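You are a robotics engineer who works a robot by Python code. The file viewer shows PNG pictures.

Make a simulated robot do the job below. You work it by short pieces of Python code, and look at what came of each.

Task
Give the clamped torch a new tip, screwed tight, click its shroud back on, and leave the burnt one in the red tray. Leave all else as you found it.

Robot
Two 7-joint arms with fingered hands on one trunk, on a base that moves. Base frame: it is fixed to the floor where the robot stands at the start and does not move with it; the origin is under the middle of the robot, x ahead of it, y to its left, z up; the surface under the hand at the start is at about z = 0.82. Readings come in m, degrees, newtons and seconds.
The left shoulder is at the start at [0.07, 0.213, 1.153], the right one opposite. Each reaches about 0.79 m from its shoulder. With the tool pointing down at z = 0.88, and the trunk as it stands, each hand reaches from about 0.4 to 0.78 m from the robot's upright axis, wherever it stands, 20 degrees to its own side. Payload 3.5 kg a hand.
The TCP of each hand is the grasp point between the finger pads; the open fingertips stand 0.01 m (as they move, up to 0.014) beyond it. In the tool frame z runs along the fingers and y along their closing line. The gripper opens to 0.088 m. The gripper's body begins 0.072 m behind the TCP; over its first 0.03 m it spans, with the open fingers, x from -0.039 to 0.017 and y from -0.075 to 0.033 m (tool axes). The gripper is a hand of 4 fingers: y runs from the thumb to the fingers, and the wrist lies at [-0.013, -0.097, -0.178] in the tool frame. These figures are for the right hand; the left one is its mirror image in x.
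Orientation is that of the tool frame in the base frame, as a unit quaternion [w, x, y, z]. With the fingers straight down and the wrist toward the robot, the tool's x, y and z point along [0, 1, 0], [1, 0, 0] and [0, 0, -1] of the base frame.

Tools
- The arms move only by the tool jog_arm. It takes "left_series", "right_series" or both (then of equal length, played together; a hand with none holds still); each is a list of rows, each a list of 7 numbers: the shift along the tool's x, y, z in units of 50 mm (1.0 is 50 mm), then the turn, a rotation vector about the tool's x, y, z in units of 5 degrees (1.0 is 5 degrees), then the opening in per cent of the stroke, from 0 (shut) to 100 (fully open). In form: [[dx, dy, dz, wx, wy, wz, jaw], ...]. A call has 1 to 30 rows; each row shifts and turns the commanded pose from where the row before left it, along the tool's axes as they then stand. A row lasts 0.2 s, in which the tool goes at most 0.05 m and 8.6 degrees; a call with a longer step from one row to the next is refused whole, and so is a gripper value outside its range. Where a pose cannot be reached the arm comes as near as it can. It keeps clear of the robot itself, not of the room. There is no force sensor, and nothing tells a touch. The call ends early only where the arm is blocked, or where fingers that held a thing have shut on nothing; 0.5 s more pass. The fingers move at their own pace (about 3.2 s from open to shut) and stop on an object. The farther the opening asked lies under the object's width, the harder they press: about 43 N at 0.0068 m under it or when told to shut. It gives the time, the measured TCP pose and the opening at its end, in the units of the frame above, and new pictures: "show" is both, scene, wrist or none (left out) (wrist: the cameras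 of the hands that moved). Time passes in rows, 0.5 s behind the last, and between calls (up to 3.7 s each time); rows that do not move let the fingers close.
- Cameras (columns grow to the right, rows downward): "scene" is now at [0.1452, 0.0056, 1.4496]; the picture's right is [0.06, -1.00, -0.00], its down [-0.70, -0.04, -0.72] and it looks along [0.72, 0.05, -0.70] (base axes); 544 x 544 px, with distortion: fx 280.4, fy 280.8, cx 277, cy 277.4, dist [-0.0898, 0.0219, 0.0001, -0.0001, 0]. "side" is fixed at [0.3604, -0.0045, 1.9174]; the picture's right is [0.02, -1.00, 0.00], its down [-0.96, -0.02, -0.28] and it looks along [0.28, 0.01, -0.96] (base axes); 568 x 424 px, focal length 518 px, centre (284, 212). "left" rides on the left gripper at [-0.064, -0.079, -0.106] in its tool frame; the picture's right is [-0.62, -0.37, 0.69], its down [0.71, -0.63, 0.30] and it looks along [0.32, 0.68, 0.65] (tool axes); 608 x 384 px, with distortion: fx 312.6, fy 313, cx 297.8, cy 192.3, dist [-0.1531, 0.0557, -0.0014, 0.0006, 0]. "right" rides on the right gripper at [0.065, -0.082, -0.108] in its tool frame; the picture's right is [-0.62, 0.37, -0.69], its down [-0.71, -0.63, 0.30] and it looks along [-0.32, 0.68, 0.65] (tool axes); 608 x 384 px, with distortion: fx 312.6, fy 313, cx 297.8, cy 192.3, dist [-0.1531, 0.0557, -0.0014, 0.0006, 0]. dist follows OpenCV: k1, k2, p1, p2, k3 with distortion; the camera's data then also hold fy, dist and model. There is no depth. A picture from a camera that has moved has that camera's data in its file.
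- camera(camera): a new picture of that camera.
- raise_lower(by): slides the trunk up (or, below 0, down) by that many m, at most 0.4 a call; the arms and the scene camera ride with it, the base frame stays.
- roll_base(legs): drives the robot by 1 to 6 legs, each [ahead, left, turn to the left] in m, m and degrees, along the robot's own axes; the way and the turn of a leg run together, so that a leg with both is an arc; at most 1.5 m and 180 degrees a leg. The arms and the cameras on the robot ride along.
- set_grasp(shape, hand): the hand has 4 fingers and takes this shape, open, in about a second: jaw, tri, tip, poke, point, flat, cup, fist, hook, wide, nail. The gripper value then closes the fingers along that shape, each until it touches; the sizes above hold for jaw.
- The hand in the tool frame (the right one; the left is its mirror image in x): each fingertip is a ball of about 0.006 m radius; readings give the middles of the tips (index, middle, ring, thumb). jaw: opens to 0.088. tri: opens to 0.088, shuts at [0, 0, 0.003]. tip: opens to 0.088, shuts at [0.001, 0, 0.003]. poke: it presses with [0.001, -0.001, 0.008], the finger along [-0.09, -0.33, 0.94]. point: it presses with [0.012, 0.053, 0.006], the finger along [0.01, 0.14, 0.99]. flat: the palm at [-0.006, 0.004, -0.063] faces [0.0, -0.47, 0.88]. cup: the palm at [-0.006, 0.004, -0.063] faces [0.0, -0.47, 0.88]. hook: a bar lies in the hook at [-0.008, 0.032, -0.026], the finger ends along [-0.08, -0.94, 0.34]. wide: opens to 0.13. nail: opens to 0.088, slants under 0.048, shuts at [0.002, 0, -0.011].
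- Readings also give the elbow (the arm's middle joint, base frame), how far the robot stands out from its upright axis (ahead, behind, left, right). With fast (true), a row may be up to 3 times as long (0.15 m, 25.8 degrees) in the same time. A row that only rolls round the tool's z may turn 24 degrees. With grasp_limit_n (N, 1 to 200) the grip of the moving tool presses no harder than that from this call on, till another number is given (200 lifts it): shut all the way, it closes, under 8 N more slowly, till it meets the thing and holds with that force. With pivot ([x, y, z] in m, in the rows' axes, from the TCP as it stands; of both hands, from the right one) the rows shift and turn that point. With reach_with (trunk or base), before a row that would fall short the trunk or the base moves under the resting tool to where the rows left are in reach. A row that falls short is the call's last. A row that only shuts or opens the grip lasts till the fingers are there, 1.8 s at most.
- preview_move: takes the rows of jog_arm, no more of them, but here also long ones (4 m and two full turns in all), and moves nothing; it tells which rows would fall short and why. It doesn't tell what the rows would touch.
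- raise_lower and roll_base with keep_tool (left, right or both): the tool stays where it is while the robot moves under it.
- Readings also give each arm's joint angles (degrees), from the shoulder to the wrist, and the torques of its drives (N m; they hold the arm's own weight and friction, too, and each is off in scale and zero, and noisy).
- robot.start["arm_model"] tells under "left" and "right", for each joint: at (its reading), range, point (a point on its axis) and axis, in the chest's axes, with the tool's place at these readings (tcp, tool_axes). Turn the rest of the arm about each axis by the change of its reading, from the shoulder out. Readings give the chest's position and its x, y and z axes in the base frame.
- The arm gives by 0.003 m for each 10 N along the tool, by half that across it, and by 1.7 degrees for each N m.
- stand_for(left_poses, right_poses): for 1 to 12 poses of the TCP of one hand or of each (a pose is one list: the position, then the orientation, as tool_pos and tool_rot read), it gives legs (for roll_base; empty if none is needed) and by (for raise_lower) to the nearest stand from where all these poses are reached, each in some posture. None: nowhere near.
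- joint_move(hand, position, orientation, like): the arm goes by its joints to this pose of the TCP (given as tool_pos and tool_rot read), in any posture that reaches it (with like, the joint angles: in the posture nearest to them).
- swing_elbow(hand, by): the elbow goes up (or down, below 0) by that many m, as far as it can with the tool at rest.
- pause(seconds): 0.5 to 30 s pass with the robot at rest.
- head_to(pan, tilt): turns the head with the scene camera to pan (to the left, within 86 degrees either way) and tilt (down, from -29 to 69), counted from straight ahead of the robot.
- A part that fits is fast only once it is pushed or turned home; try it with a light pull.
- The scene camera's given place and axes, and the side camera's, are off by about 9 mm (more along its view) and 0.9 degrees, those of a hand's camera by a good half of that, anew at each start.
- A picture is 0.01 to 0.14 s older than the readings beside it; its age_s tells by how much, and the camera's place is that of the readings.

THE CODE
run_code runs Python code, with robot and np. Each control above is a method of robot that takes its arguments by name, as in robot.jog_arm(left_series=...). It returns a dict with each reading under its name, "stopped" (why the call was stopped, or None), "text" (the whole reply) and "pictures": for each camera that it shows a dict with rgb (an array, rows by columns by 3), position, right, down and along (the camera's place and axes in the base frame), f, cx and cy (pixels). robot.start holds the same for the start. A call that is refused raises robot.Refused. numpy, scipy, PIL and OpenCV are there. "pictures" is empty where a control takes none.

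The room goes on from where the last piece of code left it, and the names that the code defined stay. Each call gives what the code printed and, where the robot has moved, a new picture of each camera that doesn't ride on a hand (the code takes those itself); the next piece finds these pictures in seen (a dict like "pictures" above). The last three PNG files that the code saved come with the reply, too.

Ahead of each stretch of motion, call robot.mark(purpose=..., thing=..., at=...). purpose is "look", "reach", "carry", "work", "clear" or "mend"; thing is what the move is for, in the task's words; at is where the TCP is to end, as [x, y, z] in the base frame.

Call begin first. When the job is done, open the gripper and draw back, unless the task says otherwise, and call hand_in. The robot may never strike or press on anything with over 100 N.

Request:
begin()

```text
The code runs in /workdir/runs/start0.
t: 0.0
left_tool_pos: [0.5007, 0.2936, 1.247]
left_tool_rot: [-0.001, 0.707, 0.707, 0.0]
left_opening: 0.0875
left_shape: jaw
left_fingertips: [[-0.0051, 0.0493, 0.0016], [0.0086, 0.0505, 0.0029], [0.0235, 0.05, 0.0002], [-0.0004, -0.0499, 0.001]]
left_joint angles: [160.7, -15.4, -53.3, 89.0, -63.8, -32.7, 19.4]
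left_joint torques: [14.19, -1.26, -1.75, -4.25, 0.25, 0.07, -0.06]
left_elbow: [0.1829, 0.1531, 1.4212]
right_tool_pos: [0.538, -0.1633, 1.1978]
right_tool_rot: [-0.001, 0.707, 0.707, -0.001]
right_opening: 0.0876
right_shape: jaw
right_fingertips: [[0.0049, 0.0488, 0.0025], [-0.0092, 0.0491, 0.0031], [-0.0234, 0.0499, 0.0], [-0.0001, -0.0508, 0.0009]]
right_joint angles: [146.6, 27.1, 63.3, 88.6, 72.9, -17.7, -29.9]
right_joint torques: [11.79, -1.46, 4.93, -4.11, -0.43, 0.35, 0.05]
right_elbow: [0.2317, -0.3251, 1.375]
trunk travel left (down, up): [-0.716, 0.124]
robot x, y, heading: [0.0004, -0.0008, -0.2]
stands out: [0.602, 0.265, 0.369, 0.4]
chest position: [0.0033, -0.0, 1.1538]
chest axes: [[1.0, 0.0, -0.0028], [0.0, 1.0, 0.0001], [0.0028, -0.0001, 1.0]]
head pan, tilt: [3.6, 44.1]
at 0 s; pictures: scene, side
```

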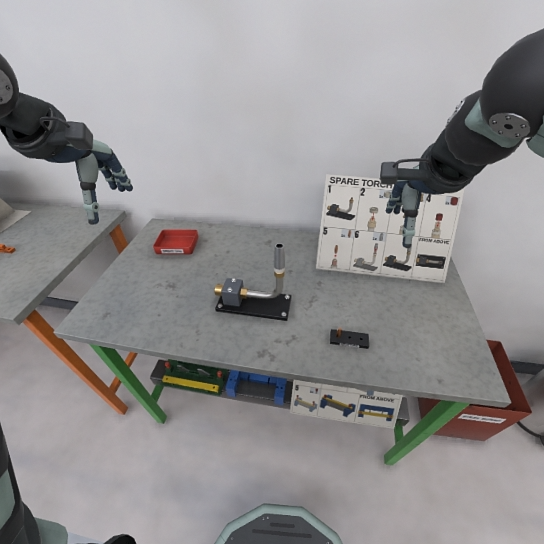

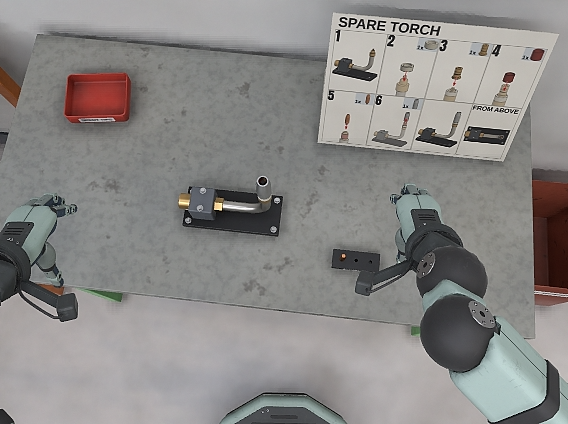

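```python
from PIL import Image
import numpy as np, cv2
print(robot.start.keys())
print(robot.start['text'] if 'text' in robot.start else '')
print(robot.start['arm_model'])
P=robot.start['pictures']
for k,v in P.items(): print(k,{a:b for a,b in v.items() if a!='rgb'})
def crop(p,box,s,name):
    im=Image.fromarray(p['rgb']).crop(box); im=im.resize((im.width*s,im.height*s),Image.LANCZOS); im.save(name)
crop(P['side'],(310,0,568,175),5,'a.png')
crop(P['side'],(160,150,400,290),5,'b.png')
crop(P['scene'],(200,225,400,365),6,'c.png')
```

```text
dict_keys(['stopped', 'text', 't', 'left_tool_pos', 'left_tool_rot', 'left_opening', 'left_shape', 'left_fingertips', 'left_joint angles', 'left_joint torques', 'left_elbow', 'right_tool_pos', 'right_tool_rot', 'right_opening', 'right_shape', 'right_fingertips', 'right_joint angles', 'right_joint torques', 'right_elbow', 'trunk travel left (down, up)', 'robot x, y, heading', 'stands out', 'chest position', 'chest axes', 'head pan, tilt', 'pictures', 'arm_model'])
t: 0.0
left_tool_pos: [0.5007, 0.2936, 1.247]
left_tool_rot: [-0.001, 0.707, 0.707, 0.0]
left_opening: 0.0875
left_shape: jaw
left_fingertips: [[-0.0051, 0.0493, 0.0016], [0.0086, 0.0505, 0.0029], [0.0235, 0.05, 0.0002], [-0.0004, -0.0499, 0.001]]
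left_joint angles: [160.7, -15.4, -53.3, 89.0, -63.8, -32.7, 19.4]
left_joint torques: [14.19, -1.26, -1.75, -4.25, 0.25, 0.07, -0.06]
left_elbow: [0.1829, 0.1531, 1.4212]
right_tool_pos: [0.538, -0.1633, 1.1978]
right_tool_rot: [-0.001, 0.707, 0.707, -0.001]
right_opening: 0.0876
right_shape: jaw
right_fingertips: [[0.0049, 0.0488, 0.0025], [-0.0092, 0.0491, 0.0031], [-0.0234, 0.0499, 0.0], [-0.0001, -0.0508, 0.0009]]
right_joint angles: [146.6, 27.1, 63.3, 88.6, 72.9, -17.7, -29.9]
right_joint torques: [11.79, -1.46, 4.93, -4.11, -0.43, 0.35, 0.05]
right_elbow: [0.2317, -0.3251, 1.375]
trunk travel left (down, up): [-0.716, 0.124]
robot x, y, heading: [0.0004, -0.0008, -0.2]
stands out: [0.602, 0.265, 0.369, 0.4]
chest position: [0.0033, -0.0, 1.1538]
chest axes: [[1.0, 0.0, -0.0028], [0.0, 1.0, 0.0001], [0.0028, -0.0001, 1.0]]
head pan, tilt: [3.6, 44.1]
{'left': {'at': [160.72, -15.39, -53.25, 88.99, -63.83, -32.71, 19.37], 'range': [[-66.0, 170.0], [-23.0, 147.0], [-147.0, 147.0], [2.0, 144.0], [-84.0, 84.0], [-115.0, 115.0], [-172.0, 172.0]], 'point': [[0.0667, 0.1455, 0.0003], [0.0667, 0.213, 0.0003], [0.0947, 0.1895, 0.081], [0.1783, 0.1571, 0.2693], [0.329, 0.3191, 0.3003], [0.3952, 0.3062, 0.2742], [0.4285, 0.3062, 0.2304]], 'axis': [[0.0, -1.0, 0.0001], [-0.9448, 0.0, 0.3275], [-0.3158, 0.2653, -0.911], [-0.705, 0.5769, 0.4124], [0.3045, -0.2789, 0.9108], [-0.2639, -0.9434, -0.2007], [-0.6055, 0.0001, 0.7958]], 'slides': [False, False, False, False, False, False, False], 'tcp': [0.4929, 0.2935, 0.0968], 'tool_axes': [[0.0, 1.0, -0.0001], [1.0, 0.0, 0.0047], [0.0047, -0.0001, -1.0]]}, 'right': {'at': [146.63, 27.1, 63.33, 88.64, 72.92, -17.72, -29.86], 'range': [[-66.0, 170.0], [-23.0, 147.0], [-147.0, 147.0], [2.0, 144.0], [-84.0, 84.0], [-115.0, 115.0], [-172.0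, 172.0]], 'point': [[0.0667, -0.1453, 0.0004], [0.0667, -0.2128, 0.0004], [0.1099, -0.2531, 0.0663], [0.2279, -0.3242, 0.2229], [0.3768, -0.164, 0.2693], [0.4337, -0.175, 0.226], [0.4669, -0.175, 0.1822]], 'axis': [[0.0, -1.0, 0.0001], [0.8367, -0.0001, -0.5477], [0.4876, -0.4555, 0.7449], [-0.6357, 0.3997, 0.6605], [-0.4732, 0.4743, -0.7424], [-0.3964, -0.8672, -0.3014], [0.6054, -0.0001, -0.7959]], 'slides': [False, False, False, False, False, False, False], 'tcp': [0.5313, -0.1624, 0.0486], 'tool_axes': [[0.0001, 1.0, -0.0001], [1.0, -0.0001, 0.0045], [0.0045, -0.0001, -1.0]]}}
scene {'position': array([0.1452, 0.0056, 1.4496]), 'right': array([ 6.29e-02, -9.98e-01, -3.00e-04]), 'down': array([-0.696 , -0.0437, -0.7168]), 'along': array([ 0.7153,  0.0453, -0.6973]), 'f': 280.4, 'cx': 277.0, 'cy': 277.4, 'fy': 280.8, 'dist': array([-0.0898,  0.0219,  0.0001, -0.0001,  0.    ]), 'model': 'radial', 'age_s': 0.041}
right {'position': array([ 0.4555, -0.0983,  1.3059]), 'right': array([ 0.3688, -0.6206,  0.6919]), 'down': array([-0.6312, -0.7137, -0.3037]), 'along': array([ 0.6824, -0.3247, -0.655 ]), 'f': 312.6, 'cx': 297.8, 'cy': 192.3, 'fy': 313.0, 'dist': array([-0.1531,  0.0557, -0.0014,  0.0006,  0.    ]), 'model': 'radial', 'age_s': 0.045}
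left {'position': array([0.4211, 0.2289, 1.3516]), 'right': array([-0.3683, -0.6197, -0.6931]), 'down': array([-0.6297,  0.7147, -0.3044]), 'along': array([ 0.6841,  0.3243, -0.6533]), 'f': 312.6, 'cx': 297.8, 'cy': 192.3, 'fy': 313.0, 'dist': array([-0.1531,  0.0557, -0.0014,  0.0006,  0.    ]), 'model': 'radial', 'age_s': 0.034}
side {'position': array([ 0.3604, -0.0045,  1.9174]), 'right': array([ 0.0192, -0.9998,  0.    ]), 'down': array([-0.9589, -0.0184, -0.283 ]), 'along': array([ 0.283 ,  0.0054, -0.9591]), 'f': 518.1, 'cx': 284.0, 'cy': 212.0, 'age_s': 0.041}
at 0 s; pictures: a.png, b.png, c.png
```

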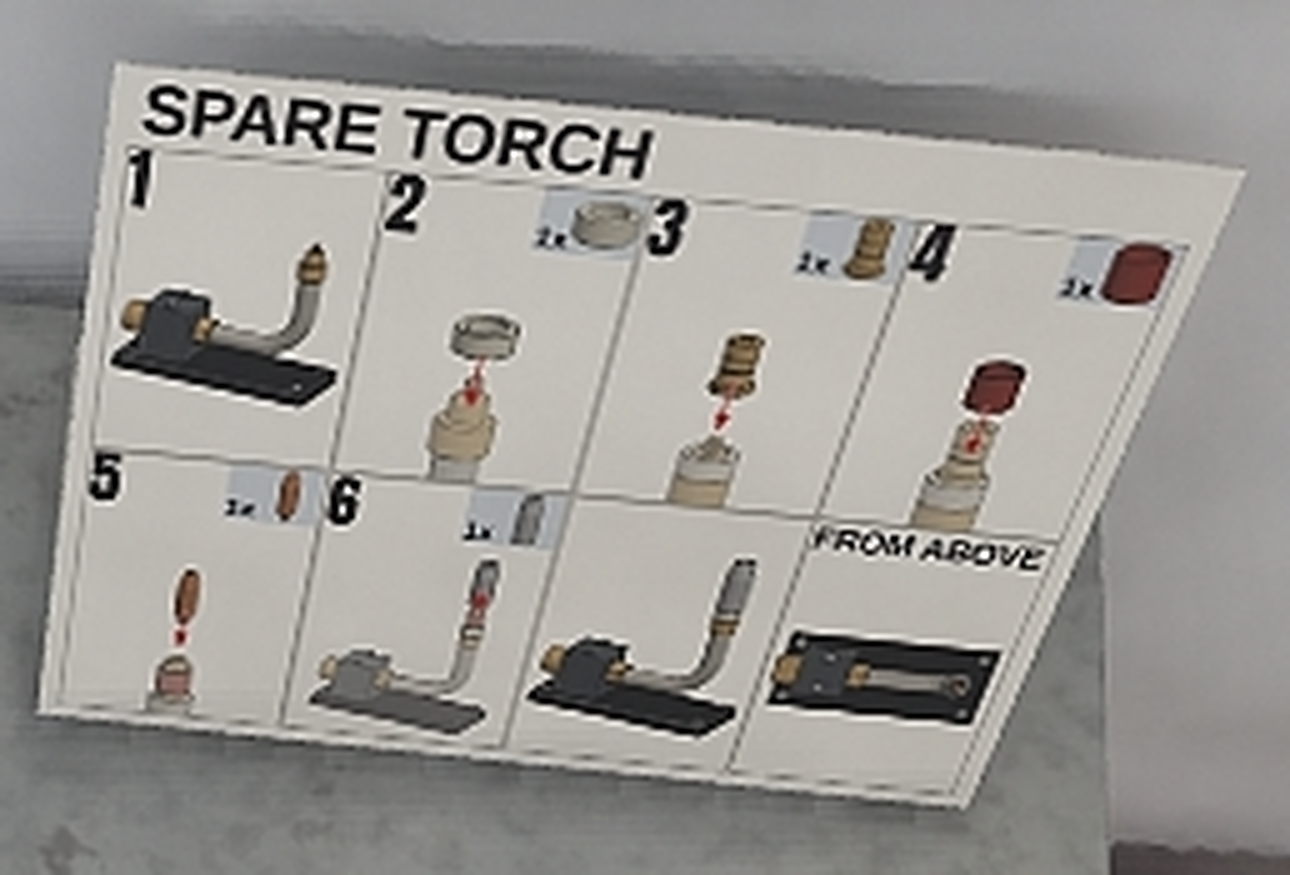

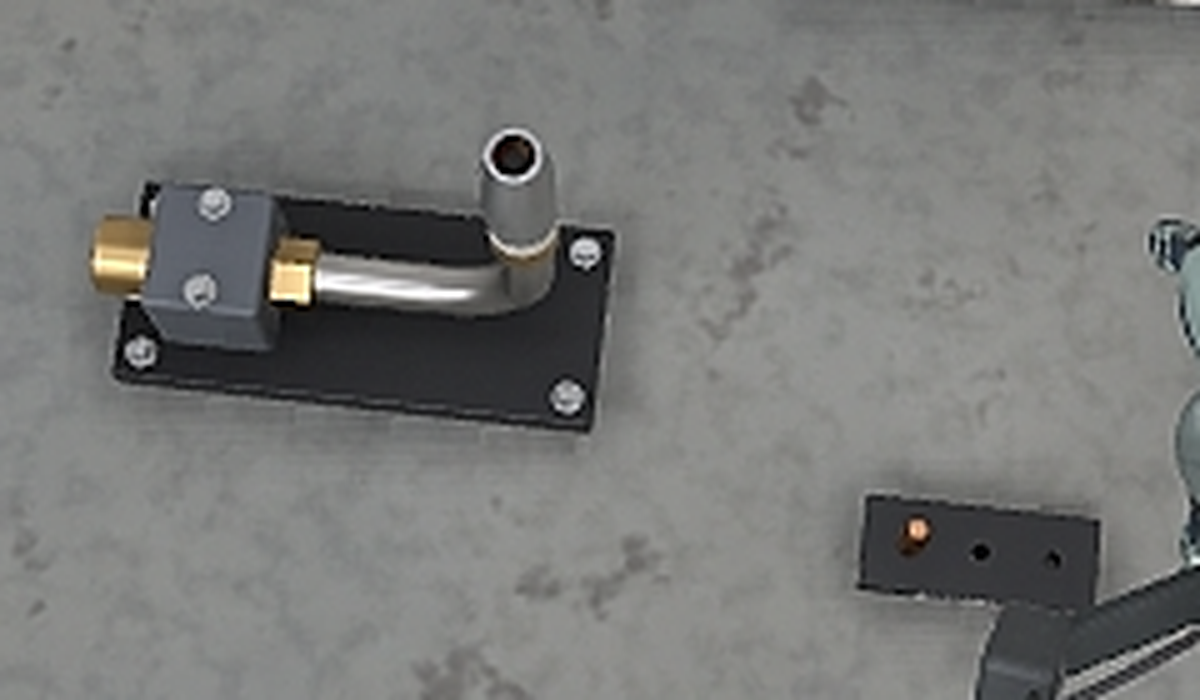

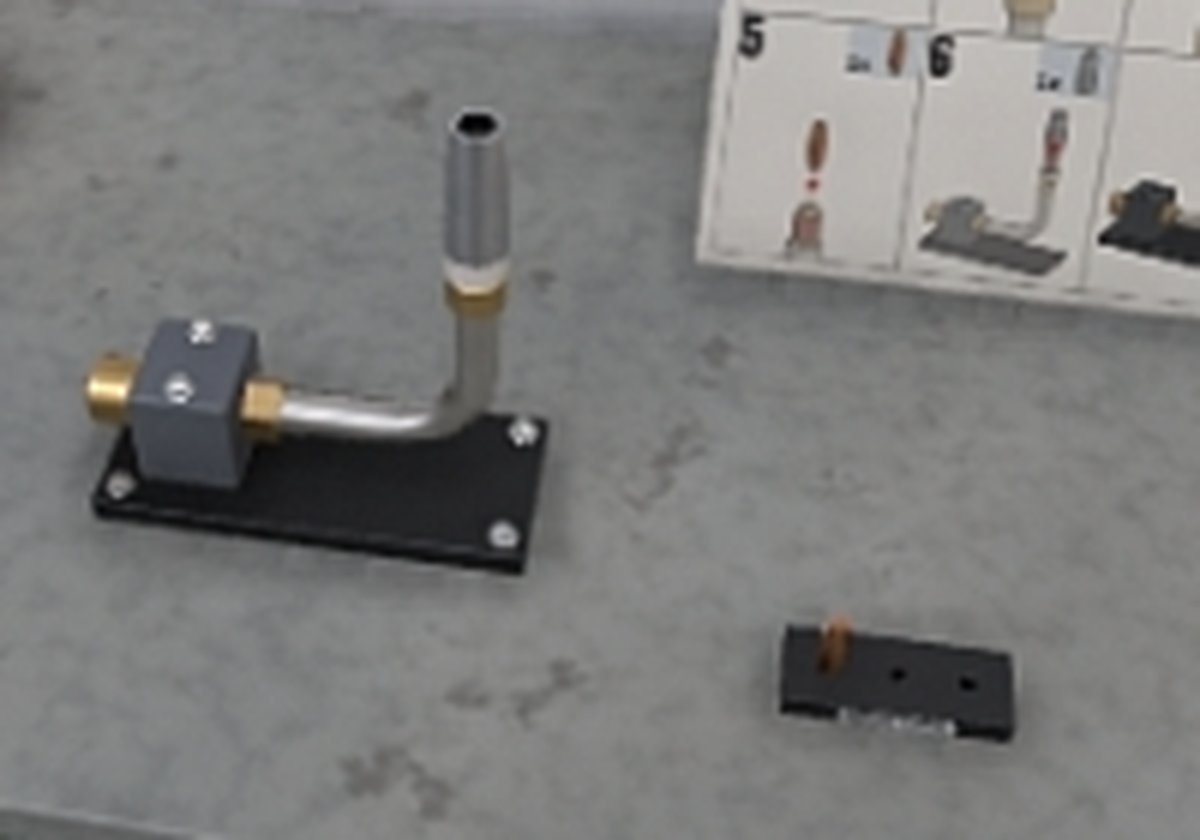

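```python
crop(P['left'],(0,0,608,384),2,'a.png')
crop(P['right'],(0,0,608,384),2,'b.png')
crop(P['scene'],(0,0,544,544),2,'c.png')
```

```text
at 0 s; pictures: a.png, b.png, c.png
```

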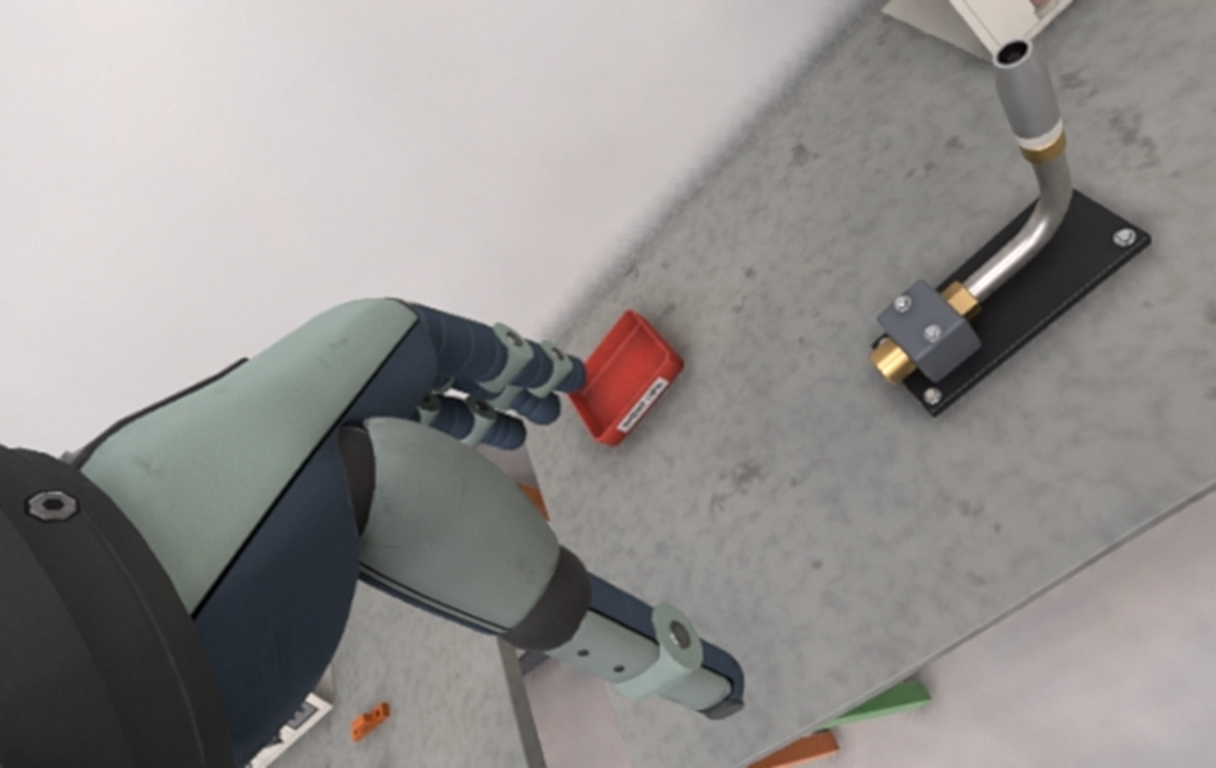

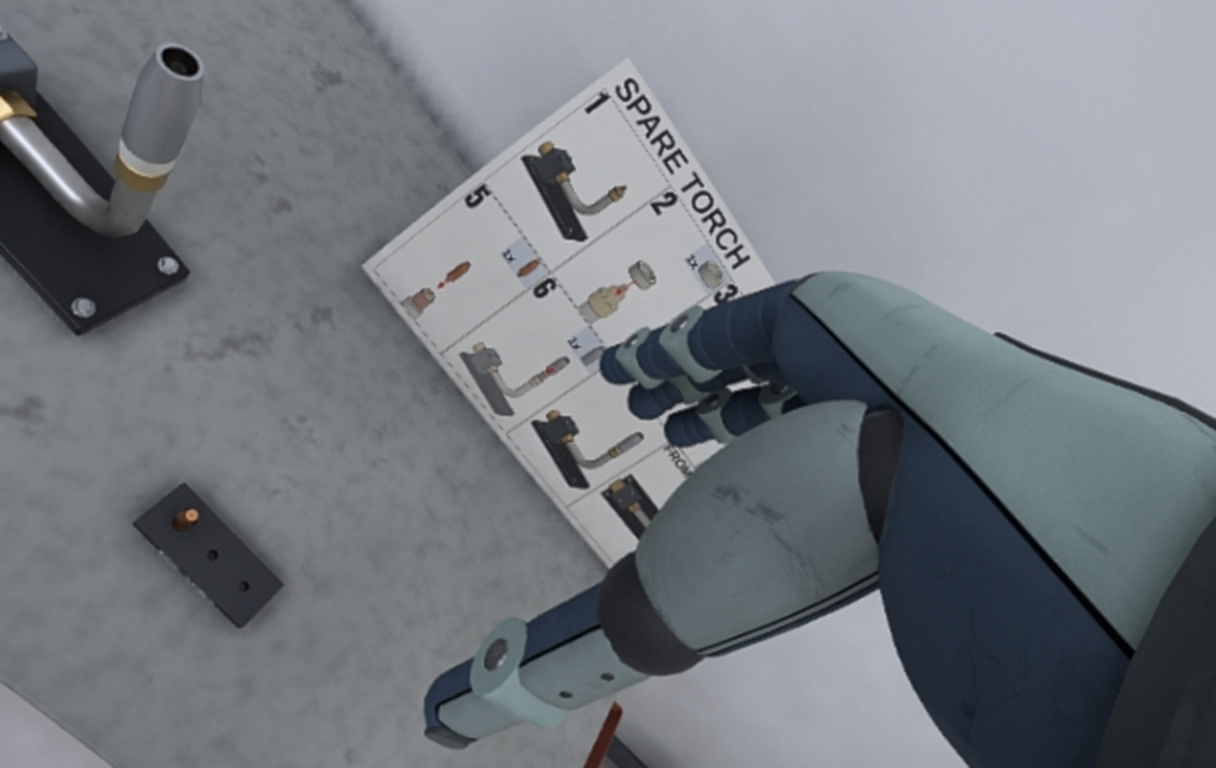

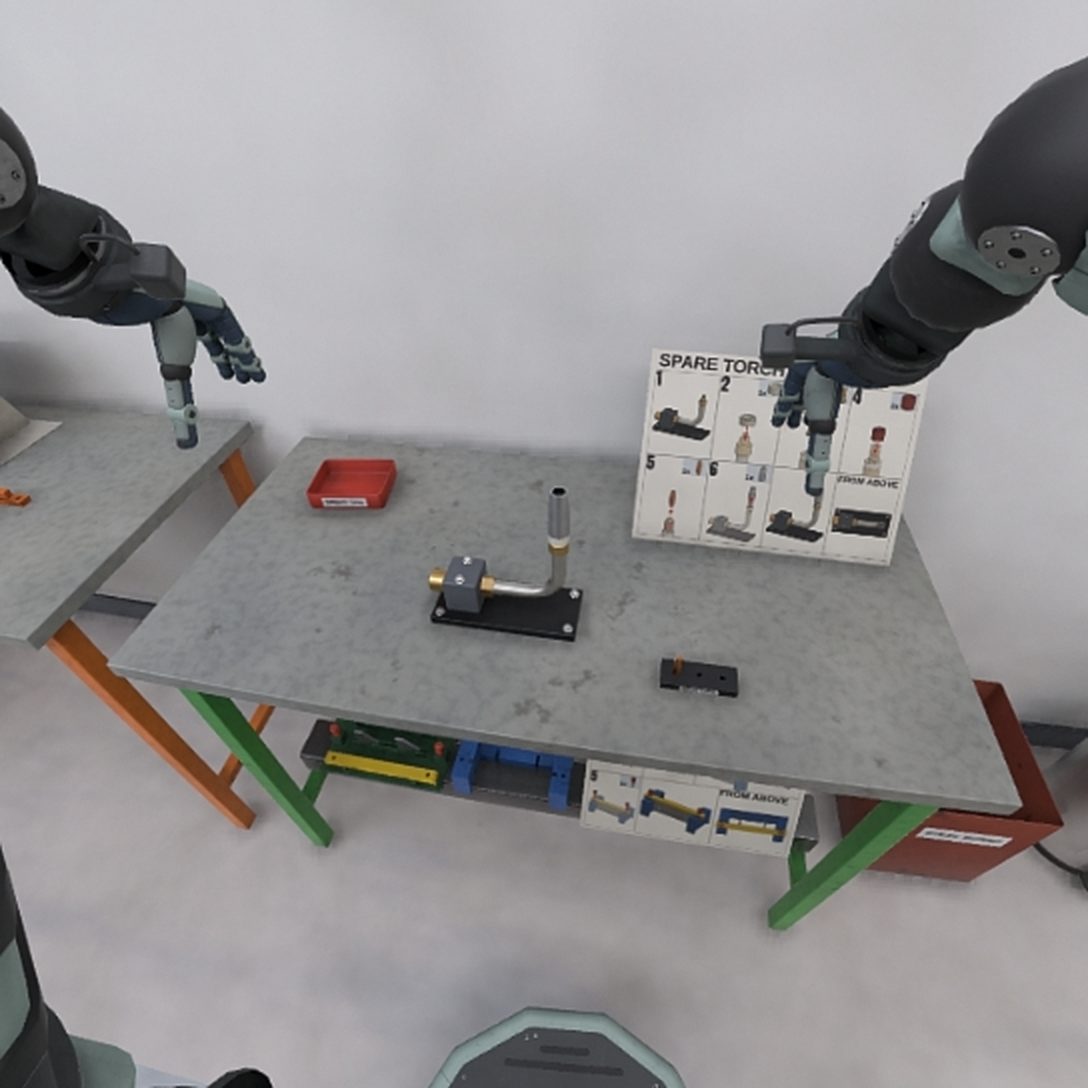

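```python
from PIL import ImageDraw
from scipy.spatial.transform import Rotation as Rot
from scipy.optimize import least_squares
def Kd(p):
    K=np.array([[p['f'],0,p['cx']],[0,p.get('fy',p['f']),p['cy']],[0,0,1.]])
    d=np.array(p.get('dist',np.zeros(5)),float)
    return K,d
def camR(p):
    R=np.array([p['right'],p['down'],p['along']],float).T
    u,s,vt=np.linalg.svd(R); return u@vt
def ray(p,uv):
    K,d=Kd(p)
    x=cv2.undistortPointsIter(np.array([[uv]],float),K,d,None,None,(3,100,1e-10))[0,0]
    v=camR(p)@np.array([x[0],x[1],1]); return np.array(p['position'],float),v/np.linalg.norm(v)
def proj(p,X):
    K,d=Kd(p); X=np.atleast_2d(np.array(X,float))
    Xc=(X-np.array(p['position']))@camR(p)
    return cv2.projectPoints(Xc,np.zeros(3),np.zeros(3),K,d)[0][:,0]
def tri(obs):
    A=np.zeros((3,3));b=np.zeros(3)
    for p,uv in obs:
        o,v=ray(p,uv);M=np.eye(3)-np.outer(v,v);A+=M;b+=M@o
    X=np.linalg.solve(A,b)
    return X,[np.round(proj(p,X)[0]-uv,1) for p,uv in obs]
def onz(p,uv,z):
    o,v=ray(p,uv);return o+v*(z-o[2])/v[2]
def zoom(p,box,s,pts=None,grid=10,gain=1.0):
    a=p['rgb'] if isinstance(p,dict) else p
    if gain!=1: a=(255*(a/255.)**(1/gain)).astype(np.uint8)
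    im=Image.fromarray(a).crop(box); im=im.resize((im.width*s,im.height*s),Image.BICUBIC)
    dr=ImageDraw.Draw(im)
    if grid:
        for x in range((box[0]//grid+1)*grid,box[2],grid):
            X=(x-box[0]+.5)*s; dr.line([X,0,X,6],fill='yellow'); dr.text((X+2,6),str(x),fill='yellow')
        for y in range((box[1]//grid+1)*grid,box[3],grid):
            Y=(y-box[1]+.5)*s; dr.line([0,Y,6,Y],fill='yellow'); dr.text((8,Y-5),str(y),fill='yellow')
    if pts is not None:
        for u,v in pts:
            X=(u-box[0]+.5)*s;Y=(v-box[1]+.5)*s; dr.ellipse([X-1.5,Y-1.5,X+1.5,Y+1.5],fill='lime')
    return im
def hcat(ims,name):
    W=sum(i.width for i in ims);H=max(i.height for i in ims)
    o=Image.new('RGB',(W,H));x=0
    for i in ims:o.paste(i,(x,0));x+=i.width
    o.save(name)
zoom(P['left'],(425,10,585,215),6).save('a.png')
hcat([zoom(P['right'],(0,10,110,175),6),zoom(P['right'],(60,235,150,320),6)],'b.png')
hcat([zoom(P['scene'],(205,235,300,325),7),zoom(P['side'],(172,165,290,245),7)],'c.png')
```

```text
at 0 s; pictures: a.png, b.png, c.png
```

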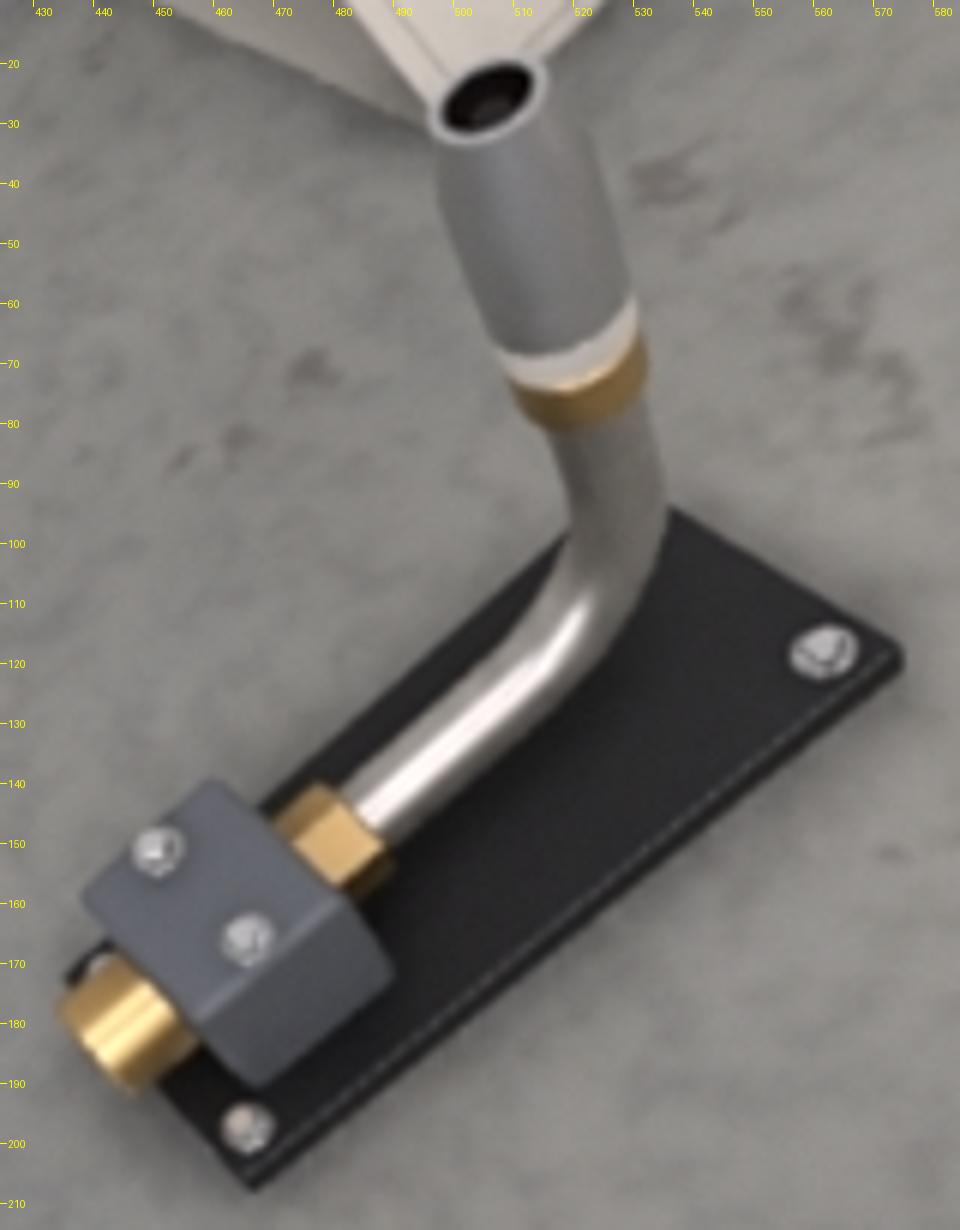

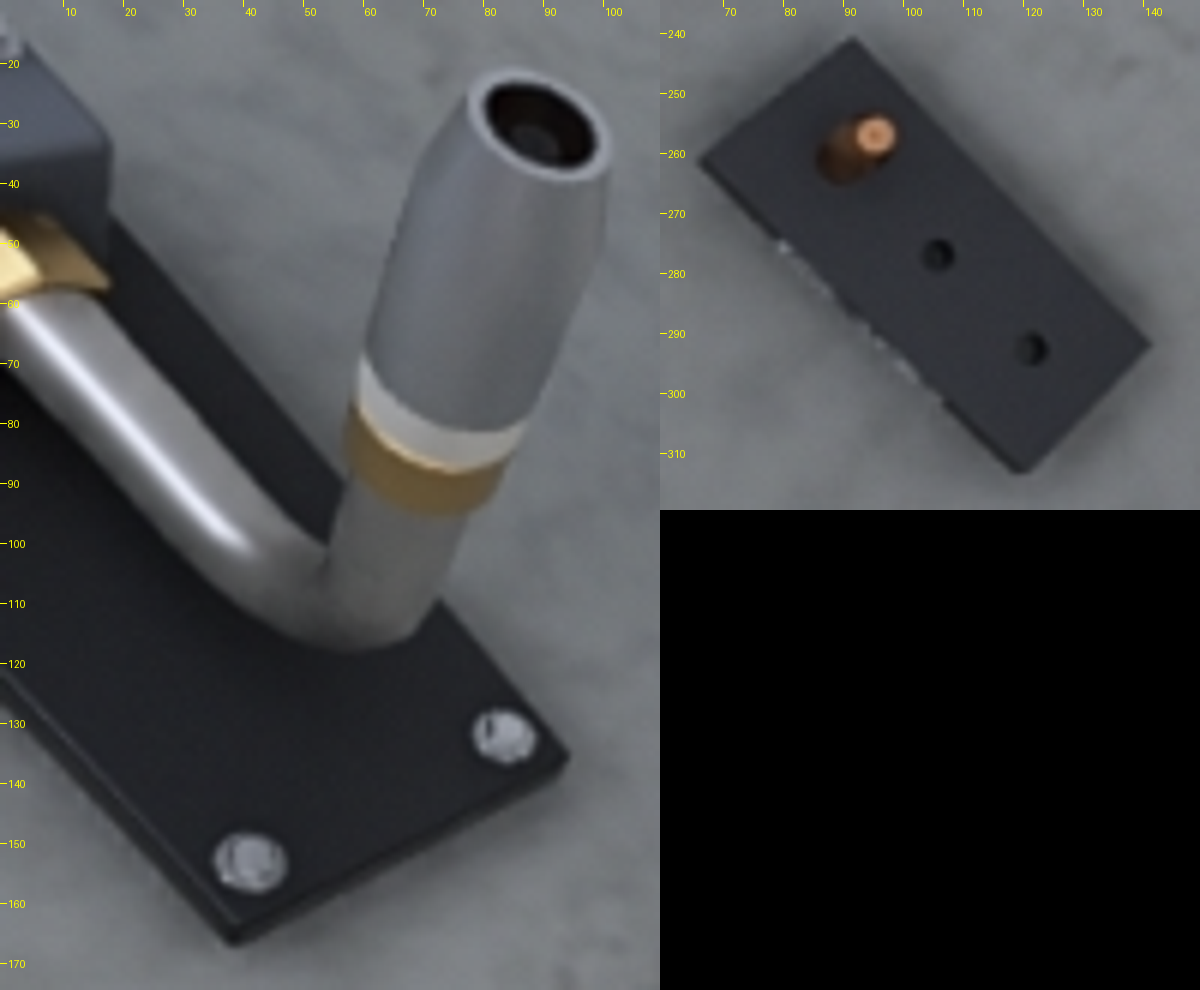

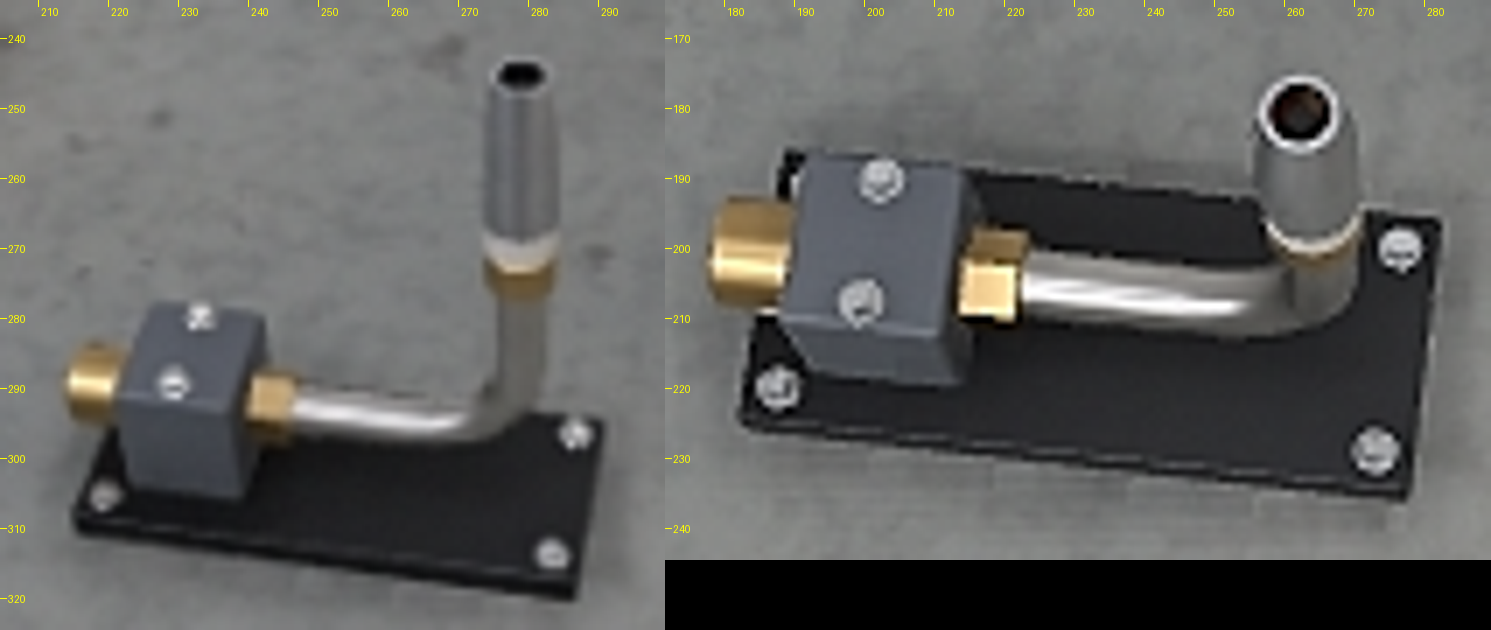

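```python
O={
'top':dict(left=(505.8,25.7),right=(89.5,30.2),scene=(278.9,245.2),side=(262.1,180.5)),
'sFR':dict(left=(561.8,118.2),right=(41.3,153.2),scene=(283.4,313.6),side=(272.9,228.9)),
'sBR':dict(right=(83.5,132.2),scene=(286.6,296.4),side=(276.5,199.9)),
'sFL':dict(left=(465.8,197.3),scene=(219.5,305.1),side=(187.5,219.8)),
'cB':dict(left=(450.7,151.3),scene=(233.1,279.6),side=(202.4,190.2)),
'cF':dict(left=(465.7,166),scene=(229.2,289.4),side=(199.5,207.6)),
'tip':dict(right=(95.5,256.8),side=(343.1,255.3),scene=(339.5,328.2)),
'h2':dict(right=(105.8,277),side=(355.7,259.9),scene=(349.2,336.8)),
'h3':dict(right=(121.5,292.7),side=(370.1,261.3),scene=(360.8,338.5)),
'bTL':dict(right=(314,28.5),side=(332.7,12.1),scene=(325.5,174)),
'bBL':dict(right=(180.5,132.5),side=(317.3,141.9),scene=(315.5,268)),
}
for k,o in O.items():
    X,r=tri([(P[c],uv) for c,uv in o.items()]);print(k,X.round(4),r)
def adj(p,d):
    q=dict(p);R=Rot.from_rotvec(d[3:]).as_matrix()@camR(p)
    q['position']=np.array(p['position'])+d[:3];q['right'],q['down'],q['along']=R.T;return q
cams=['left','right','scene','side'];sig={'left':(.003,.005),'right':(.003,.005),'scene':(.006,.01),'side':(.006,.01)}
keys=list(O)
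def res(x):
    r=[];Q={}
    for i,c in enumerate(cams):
        d=x[6*i:6*i+6];Q[c]=adj(P[c],d);r+=list(d[:3]/sig[c][0])+list(d[3:]/sig[c][1])
    for j,k in enumerate(keys):
        X=x[24+3*j:27+3*j]
        for c,uv in O[k].items(): r+=list((proj(Q[c],X)[0]-uv)/0.4)
    return np.array(r)
x0=np.concatenate([np.zeros(24)]+[tri([(P[c],uv) for c,uv in O[k].items()])[0] for k in keys])
s=least_squares(res,x0);print(s.cost)
Q={c:adj(P[c],s.x[6*i:6*i+6]) for i,c in enumerate(cams)}
for i,c in enumerate(cams):print(c,s.x[6*i:6*i+3].round(4),np.degrees(s.x[6*i+3:6*i+6]).round(2))
W={k:s.x[24+3*j:27+3*j] for j,k in enumerate(keys)}
for k in W:print(k,W[k].round(4))
for uv in [(97,97),(66,74),(130,73),(129,120),(65,118)]:print('tray',onz(Q['side'],uv,0.84).round(3))
for uv in [(100,290),(530,338),(38,34),(330,50)]:print('table',onz(Q['side'],uv,0.82).round(3))
hcat([zoom(P['side'],(55,60,145,135),7),zoom(P['scene'],(145,220,210,265),9)],'a.png')
zoom(P['left'],(270,145,355,230),9).save('b.png')
```

```text
top [0.6772 0.0443 1.032 ] [array([ 3.9, -5.7]), array([11.1,  2.1]), array([-4. ,  1.9]), array([-1.7,  1.6])]
sFR [0.6408 0.0286 0.8163] [array([ 5.6, -3.5]), array([10.6, -2.8]), array([-3.4,  1.8]), array([-1.5,  2.3])]
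sBR [0.698  0.0179 0.8331] [array([ 7.9, -1.8]), array([-1.9,  0.2]), array([0.2, 4.2])]
sFL [0.6671 0.2166 0.8085] [array([ 1.3, -4.2]), array([-2.2,  1.6]), array([-0.3, -0.8])]
cB [0.7183 0.178  0.8662] [array([ 1.4, -4.4]), array([-2.2,  1.8]), array([-0.3, -1.1])]
cF [0.679  0.1817 0.8663] [array([ 1.4, -4.1]), array([-2. ,  1.7]), array([-0.4, -1. ])]
tip [ 0.5692 -0.1216  0.8681] [array([ 8.1, -3.3]), array([-0.2,  4.8]), array([-1.6, -0.3])]
h2 [ 0.5655 -0.1513  0.8377] [array([ 7.8, -3.4]), array([-0.3,  5. ]), array([-1.6, -0.3])]
h3 [ 0.5634 -0.1818  0.8348] [array([ 7.8, -3.6]), array([-0.4,  5.1]), array([-1.6, -0.3])]
bTL [ 1.0117 -0.0874  1.0695] [array([3.5, 1. ]), array([0.8, 0.9]), array([-2.2,  0.8])]
bBL [ 0.8515 -0.073   0.8083] [array([ 6.3, -1. ]), array([0.2, 3. ]), array([-2.2,  1. ])]
13.6679920710623
left [-0.0038 -0.0031  0.0054] [-0.25  0.36 -0.3 ]
right [ 0.0055  0.0009 -0.0049] [-0.09 -0.45  0.12]
scene [-0.0063  0.006  -0.0011] [0.29 0.08 0.3 ]
side [-0.0004  0.0025 -0.0011] [ 0.24  0.53 -0.2 ]
top [0.6691 0.046  1.0372]
sFR [0.6335 0.031  0.8229]
sBR [0.6993 0.0245 0.8228]
sFL [0.6495 0.217  0.8274]
cB [0.6997 0.1794 0.8831]
cF [0.6614 0.1829 0.8838]
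tip [ 0.5714 -0.1173  0.8527]
h2 [ 0.5677 -0.1475  0.8214]
h3 [ 0.5652 -0.1783  0.8195]
bTL [ 0.996  -0.081   1.0742]
bBL [ 0.844  -0.0664  0.8114]
tray [0.937 0.444 0.84 ]
tray [0.996 0.523 0.84 ]
tray [1.    0.373 0.84 ]
tray [0.88  0.364 0.84 ]
tray [0.883 0.511 0.84 ]
table [0.496 0.394 0.82 ]
table [ 0.411 -0.502  0.82 ]
table [1.116 0.616 0.82 ]
table [ 1.081 -0.097  0.82 ]
at 0 s; pictures: a.png, b.png
```

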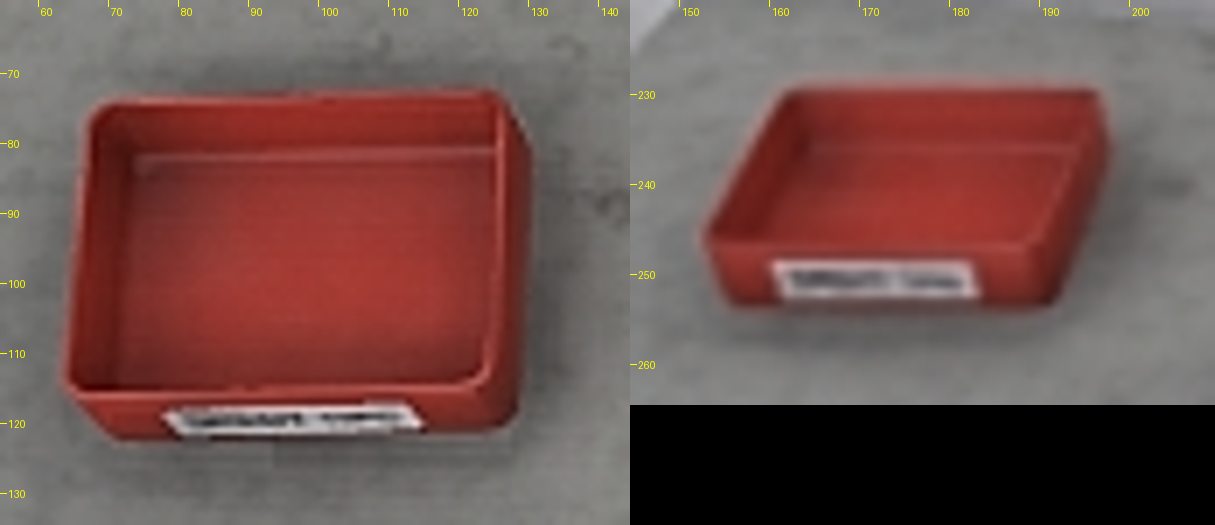

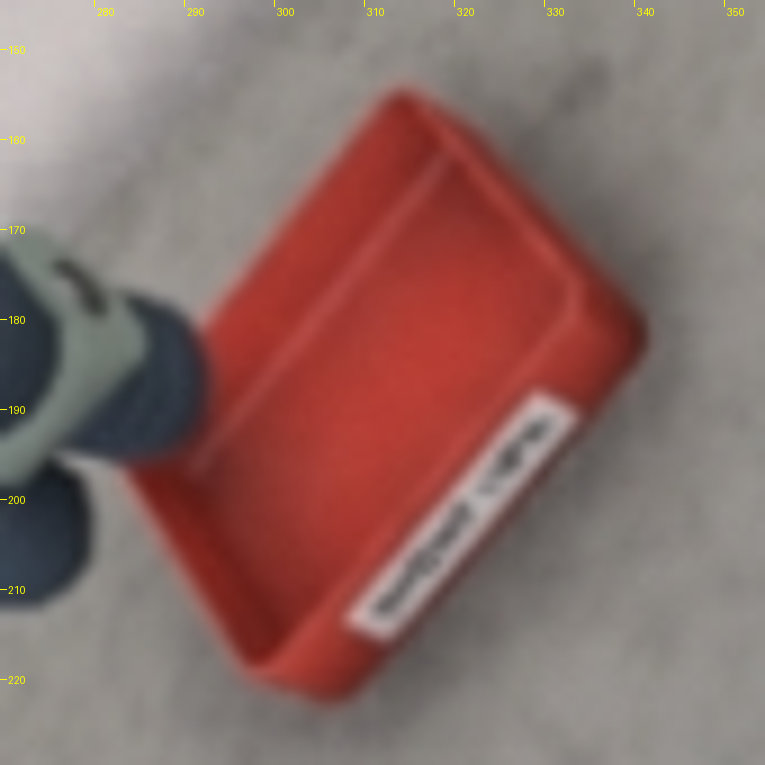

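```python
import time
AM=robot.start['arm_model']
def rotm(ax,a):
    x,y,z=ax;c,s=np.cos(a),np.sin(a);C=1-c
    return np.array([[c+x*x*C,x*y*C-z*s,x*z*C+y*s],[y*x*C+z*s,c+y*y*C,y*z*C-x*s],[z*x*C-y*s,z*y*C+x*s,c+z*z*C]])
MD={h:dict(at=np.radians(AM[h]['at']),rng=np.radians(AM[h]['range']),pt=np.array(AM[h]['point']),ax=np.array(AM[h]['axis'])/np.linalg.norm(AM[h]['axis'],axis=1)[:,None],tcp=np.array(AM[h]['tcp']),R=np.array(AM[h]['tool_axes']).T) for h in AM}
def fk(h,q):
    m=MD[h];R=np.eye(3);t=np.zeros(3);pts=[];axs=[]
    for i in range(7):
        pts.append(R@m['pt'][i]+t);axs.append(R@m['ax'][i])
        Ri=rotm(m['ax'][i],q[i]-m['at'][i]);t=t+R@(m['pt'][i]-Ri@m['pt'][i]);R=R@Ri
    p=R@m['tcp']+t;pts=np.array(pts);axs=np.array(axs)
    J=np.vstack([np.cross(axs,p-pts).T,axs.T])
    return p,R@m['R'],J,pts
def ik(h,p,R,q0,n=60,mar=np.radians(4)):
    m=MD[h];q=q0.copy();lo=m['rng'][:,0]+mar;hi=m['rng'][:,1]-mar
    for it in range(n):
        pp,RR,J,_=fk(h,q);e=np.r_[p-pp,0.2*cv2.Rodrigues(R@RR.T)[0].ravel()];J=J.copy();J[3:]*=.2
        if np.linalg.norm(e)<3e-4 and it>5:break
        u=(2*q-hi-lo)/(hi-lo);w=np.ones(7)
        for _ in range(2):
            Jw=J*w;Ji=Jw.T@np.linalg.inv(Jw@Jw.T+1e-4*np.eye(6))
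            dq=w*(Ji@e+(np.eye(7)-Ji@Jw)@(-0.1*u**5*(it<n-15)))
            w=w*~(((q+dq>hi)&(q>hi-1e-6))|((q+dq<lo)&(q<lo+1e-6)))
        mx=np.abs(dq).max()
        if mx>.3:dq*=.3/mx
        q=np.clip(q+dq,lo,hi)
    return q,np.linalg.norm(e)
R0=np.array([[0,1,0],[1,0,0],[0,0,-1.]])
def Rz(a):return rotm([0,0,1],np.radians(a))
def Rd(yaw,pitch=0):return Rz(yaw)@rotm([0,1,0],-np.radians(pitch))@R0
def quat(R):
    x=Rot.from_matrix(R).as_quat();return [float(x[3]),*map(float,x[:3])]
def q2R(q):return Rot.from_quat([*q[1:],q[0]]).as_matrix()
def tochest(b,p,R):
    Rb=Rz(b[2]);return Rb.T@(np.array(p)-[b[0],b[1],1.1538+b[3]])-[.006,0,0],Rb.T@R
def yawrange(h,b,p,pitch=0,y0=0):
    q,e=ik(h,*tochest(b,p,Rd(y0,pitch)),MD[h]['at'],120)
    if e>1e-3:return None
    out=[]
    for sg in(-1,1):
        qq=q;y=y0
        while abs(y-y0)<200:
            q2,e=ik(h,*tochest(b,p,Rd(y+sg*10,pitch)),qq)
            if e>1e-3:break
            qq=q2;y+=sg*10
        out.append(y)
    return out
T=np.array([.669,.046,1.02]);N=np.array([.571,-.117,.845]);TR=np.array([.92,.43,.85])
t=time.time()
for b in [(0,0,0,0),(0,0,0,.12),(.12,.1,-20,0),(.17,.15,-20,0),(.17,.15,-20,.1),(.2,.15,-20,.1),(.2,.2,-20,.1),(.2,.2,-30,.1),(.2,.1,-10,.1),(.2,.1,0,.1),(.2,.25,-35,.1),(.2,.25,-35,.0)]:
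    print(b,'L torch',yawrange('left',b,T,0,-40),'L new',yawrange('left',b,N,0,-50),'tray',[yawrange('left',b,TR,pt,10) for pt in(0,30)],'R torch',yawrange('right',b,T,0,20))
print(time.time()-t)
print(robot.stand_for(left_poses=[[*T,*quat(Rd(-100))],[*T,*quat(Rd(20))],[*N,*quat(Rd(-50))],[*TR,*quat(Rd(10,25))]],right_poses=[[*T,*quat(Rd(30))]]))
```

```text
(0, 0, 0, 0) L torch [-70, 20] L new [-90, 20] tray [None, None] R torch [10, 60]
(0, 0, 0, 0.12) L torch [-70, 30] L new [-70, 10] tray [None, None] R torch [-20, 60]
(0.12, 0.1, -20, 0) L torch [-240, 60] L new [-180, 0] tray [None, [-20, 50]] R torch [-10, 90]
(0.17, 0.15, -20, 0) L torch [-240, 50] L new [-160, -20] tray [[-40, 70], [-40, 70]] R torch [-40, 130]
(0.17, 0.15, -20, 0.1) L torch [-240, 50] L new [-150, 20] tray [[-20, 50], [-30, 50]] R torch [-40, 130]
(0.2, 0.15, -20, 0.1) L torch [-240, 50] L new [-150, 20] tray [[-40, 70], [-40, 70]] R torch [-40, 150]
(0.2, 0.2, -20, 0.1) L torch [-230, 30] L new [-130, -10] tray [[-50, 70], [-40, 60]] R torch [-60, 170]
(0.2, 0.2, -30, 0.1) L torch [-240, 60] L new [-160, 20] tray [[-60, 90], [-50, 70]] R torch [-40, 120]
(0.2, 0.1, -10, 0.1) L torch [-230, 40] L new [-140, 20] tray [[-10, 50], [-20, 50]] R torch [-40, 180]
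(0.2, 0.1, 0, 0.1) L torch [-180, 20] L new [-110, 0] tray [None, [-10, 40]] R torch [-70, 220]
(0.2, 0.25, -35, 0.1) L torch [-240, 50] L new [-150, 10] tray [[-70, 100], [-60, 80]] R torch [-40, 110]
(0.2, 0.25, -35, 0.0) L torch [-240, 40] L new [-170, -20] tray [[-90, 120], [-70, 90]] R torch [-40, 110]
2.946868658065796
{'stopped': None, 'text': 'legs: [[0.3, 0.0, 0.0]]\nby: 0.0', 'legs': [[0.3, 0.0, 0.0]], 'by': 0.0, 'pictures': {}}
at 0 s; pictures: scene, side
```

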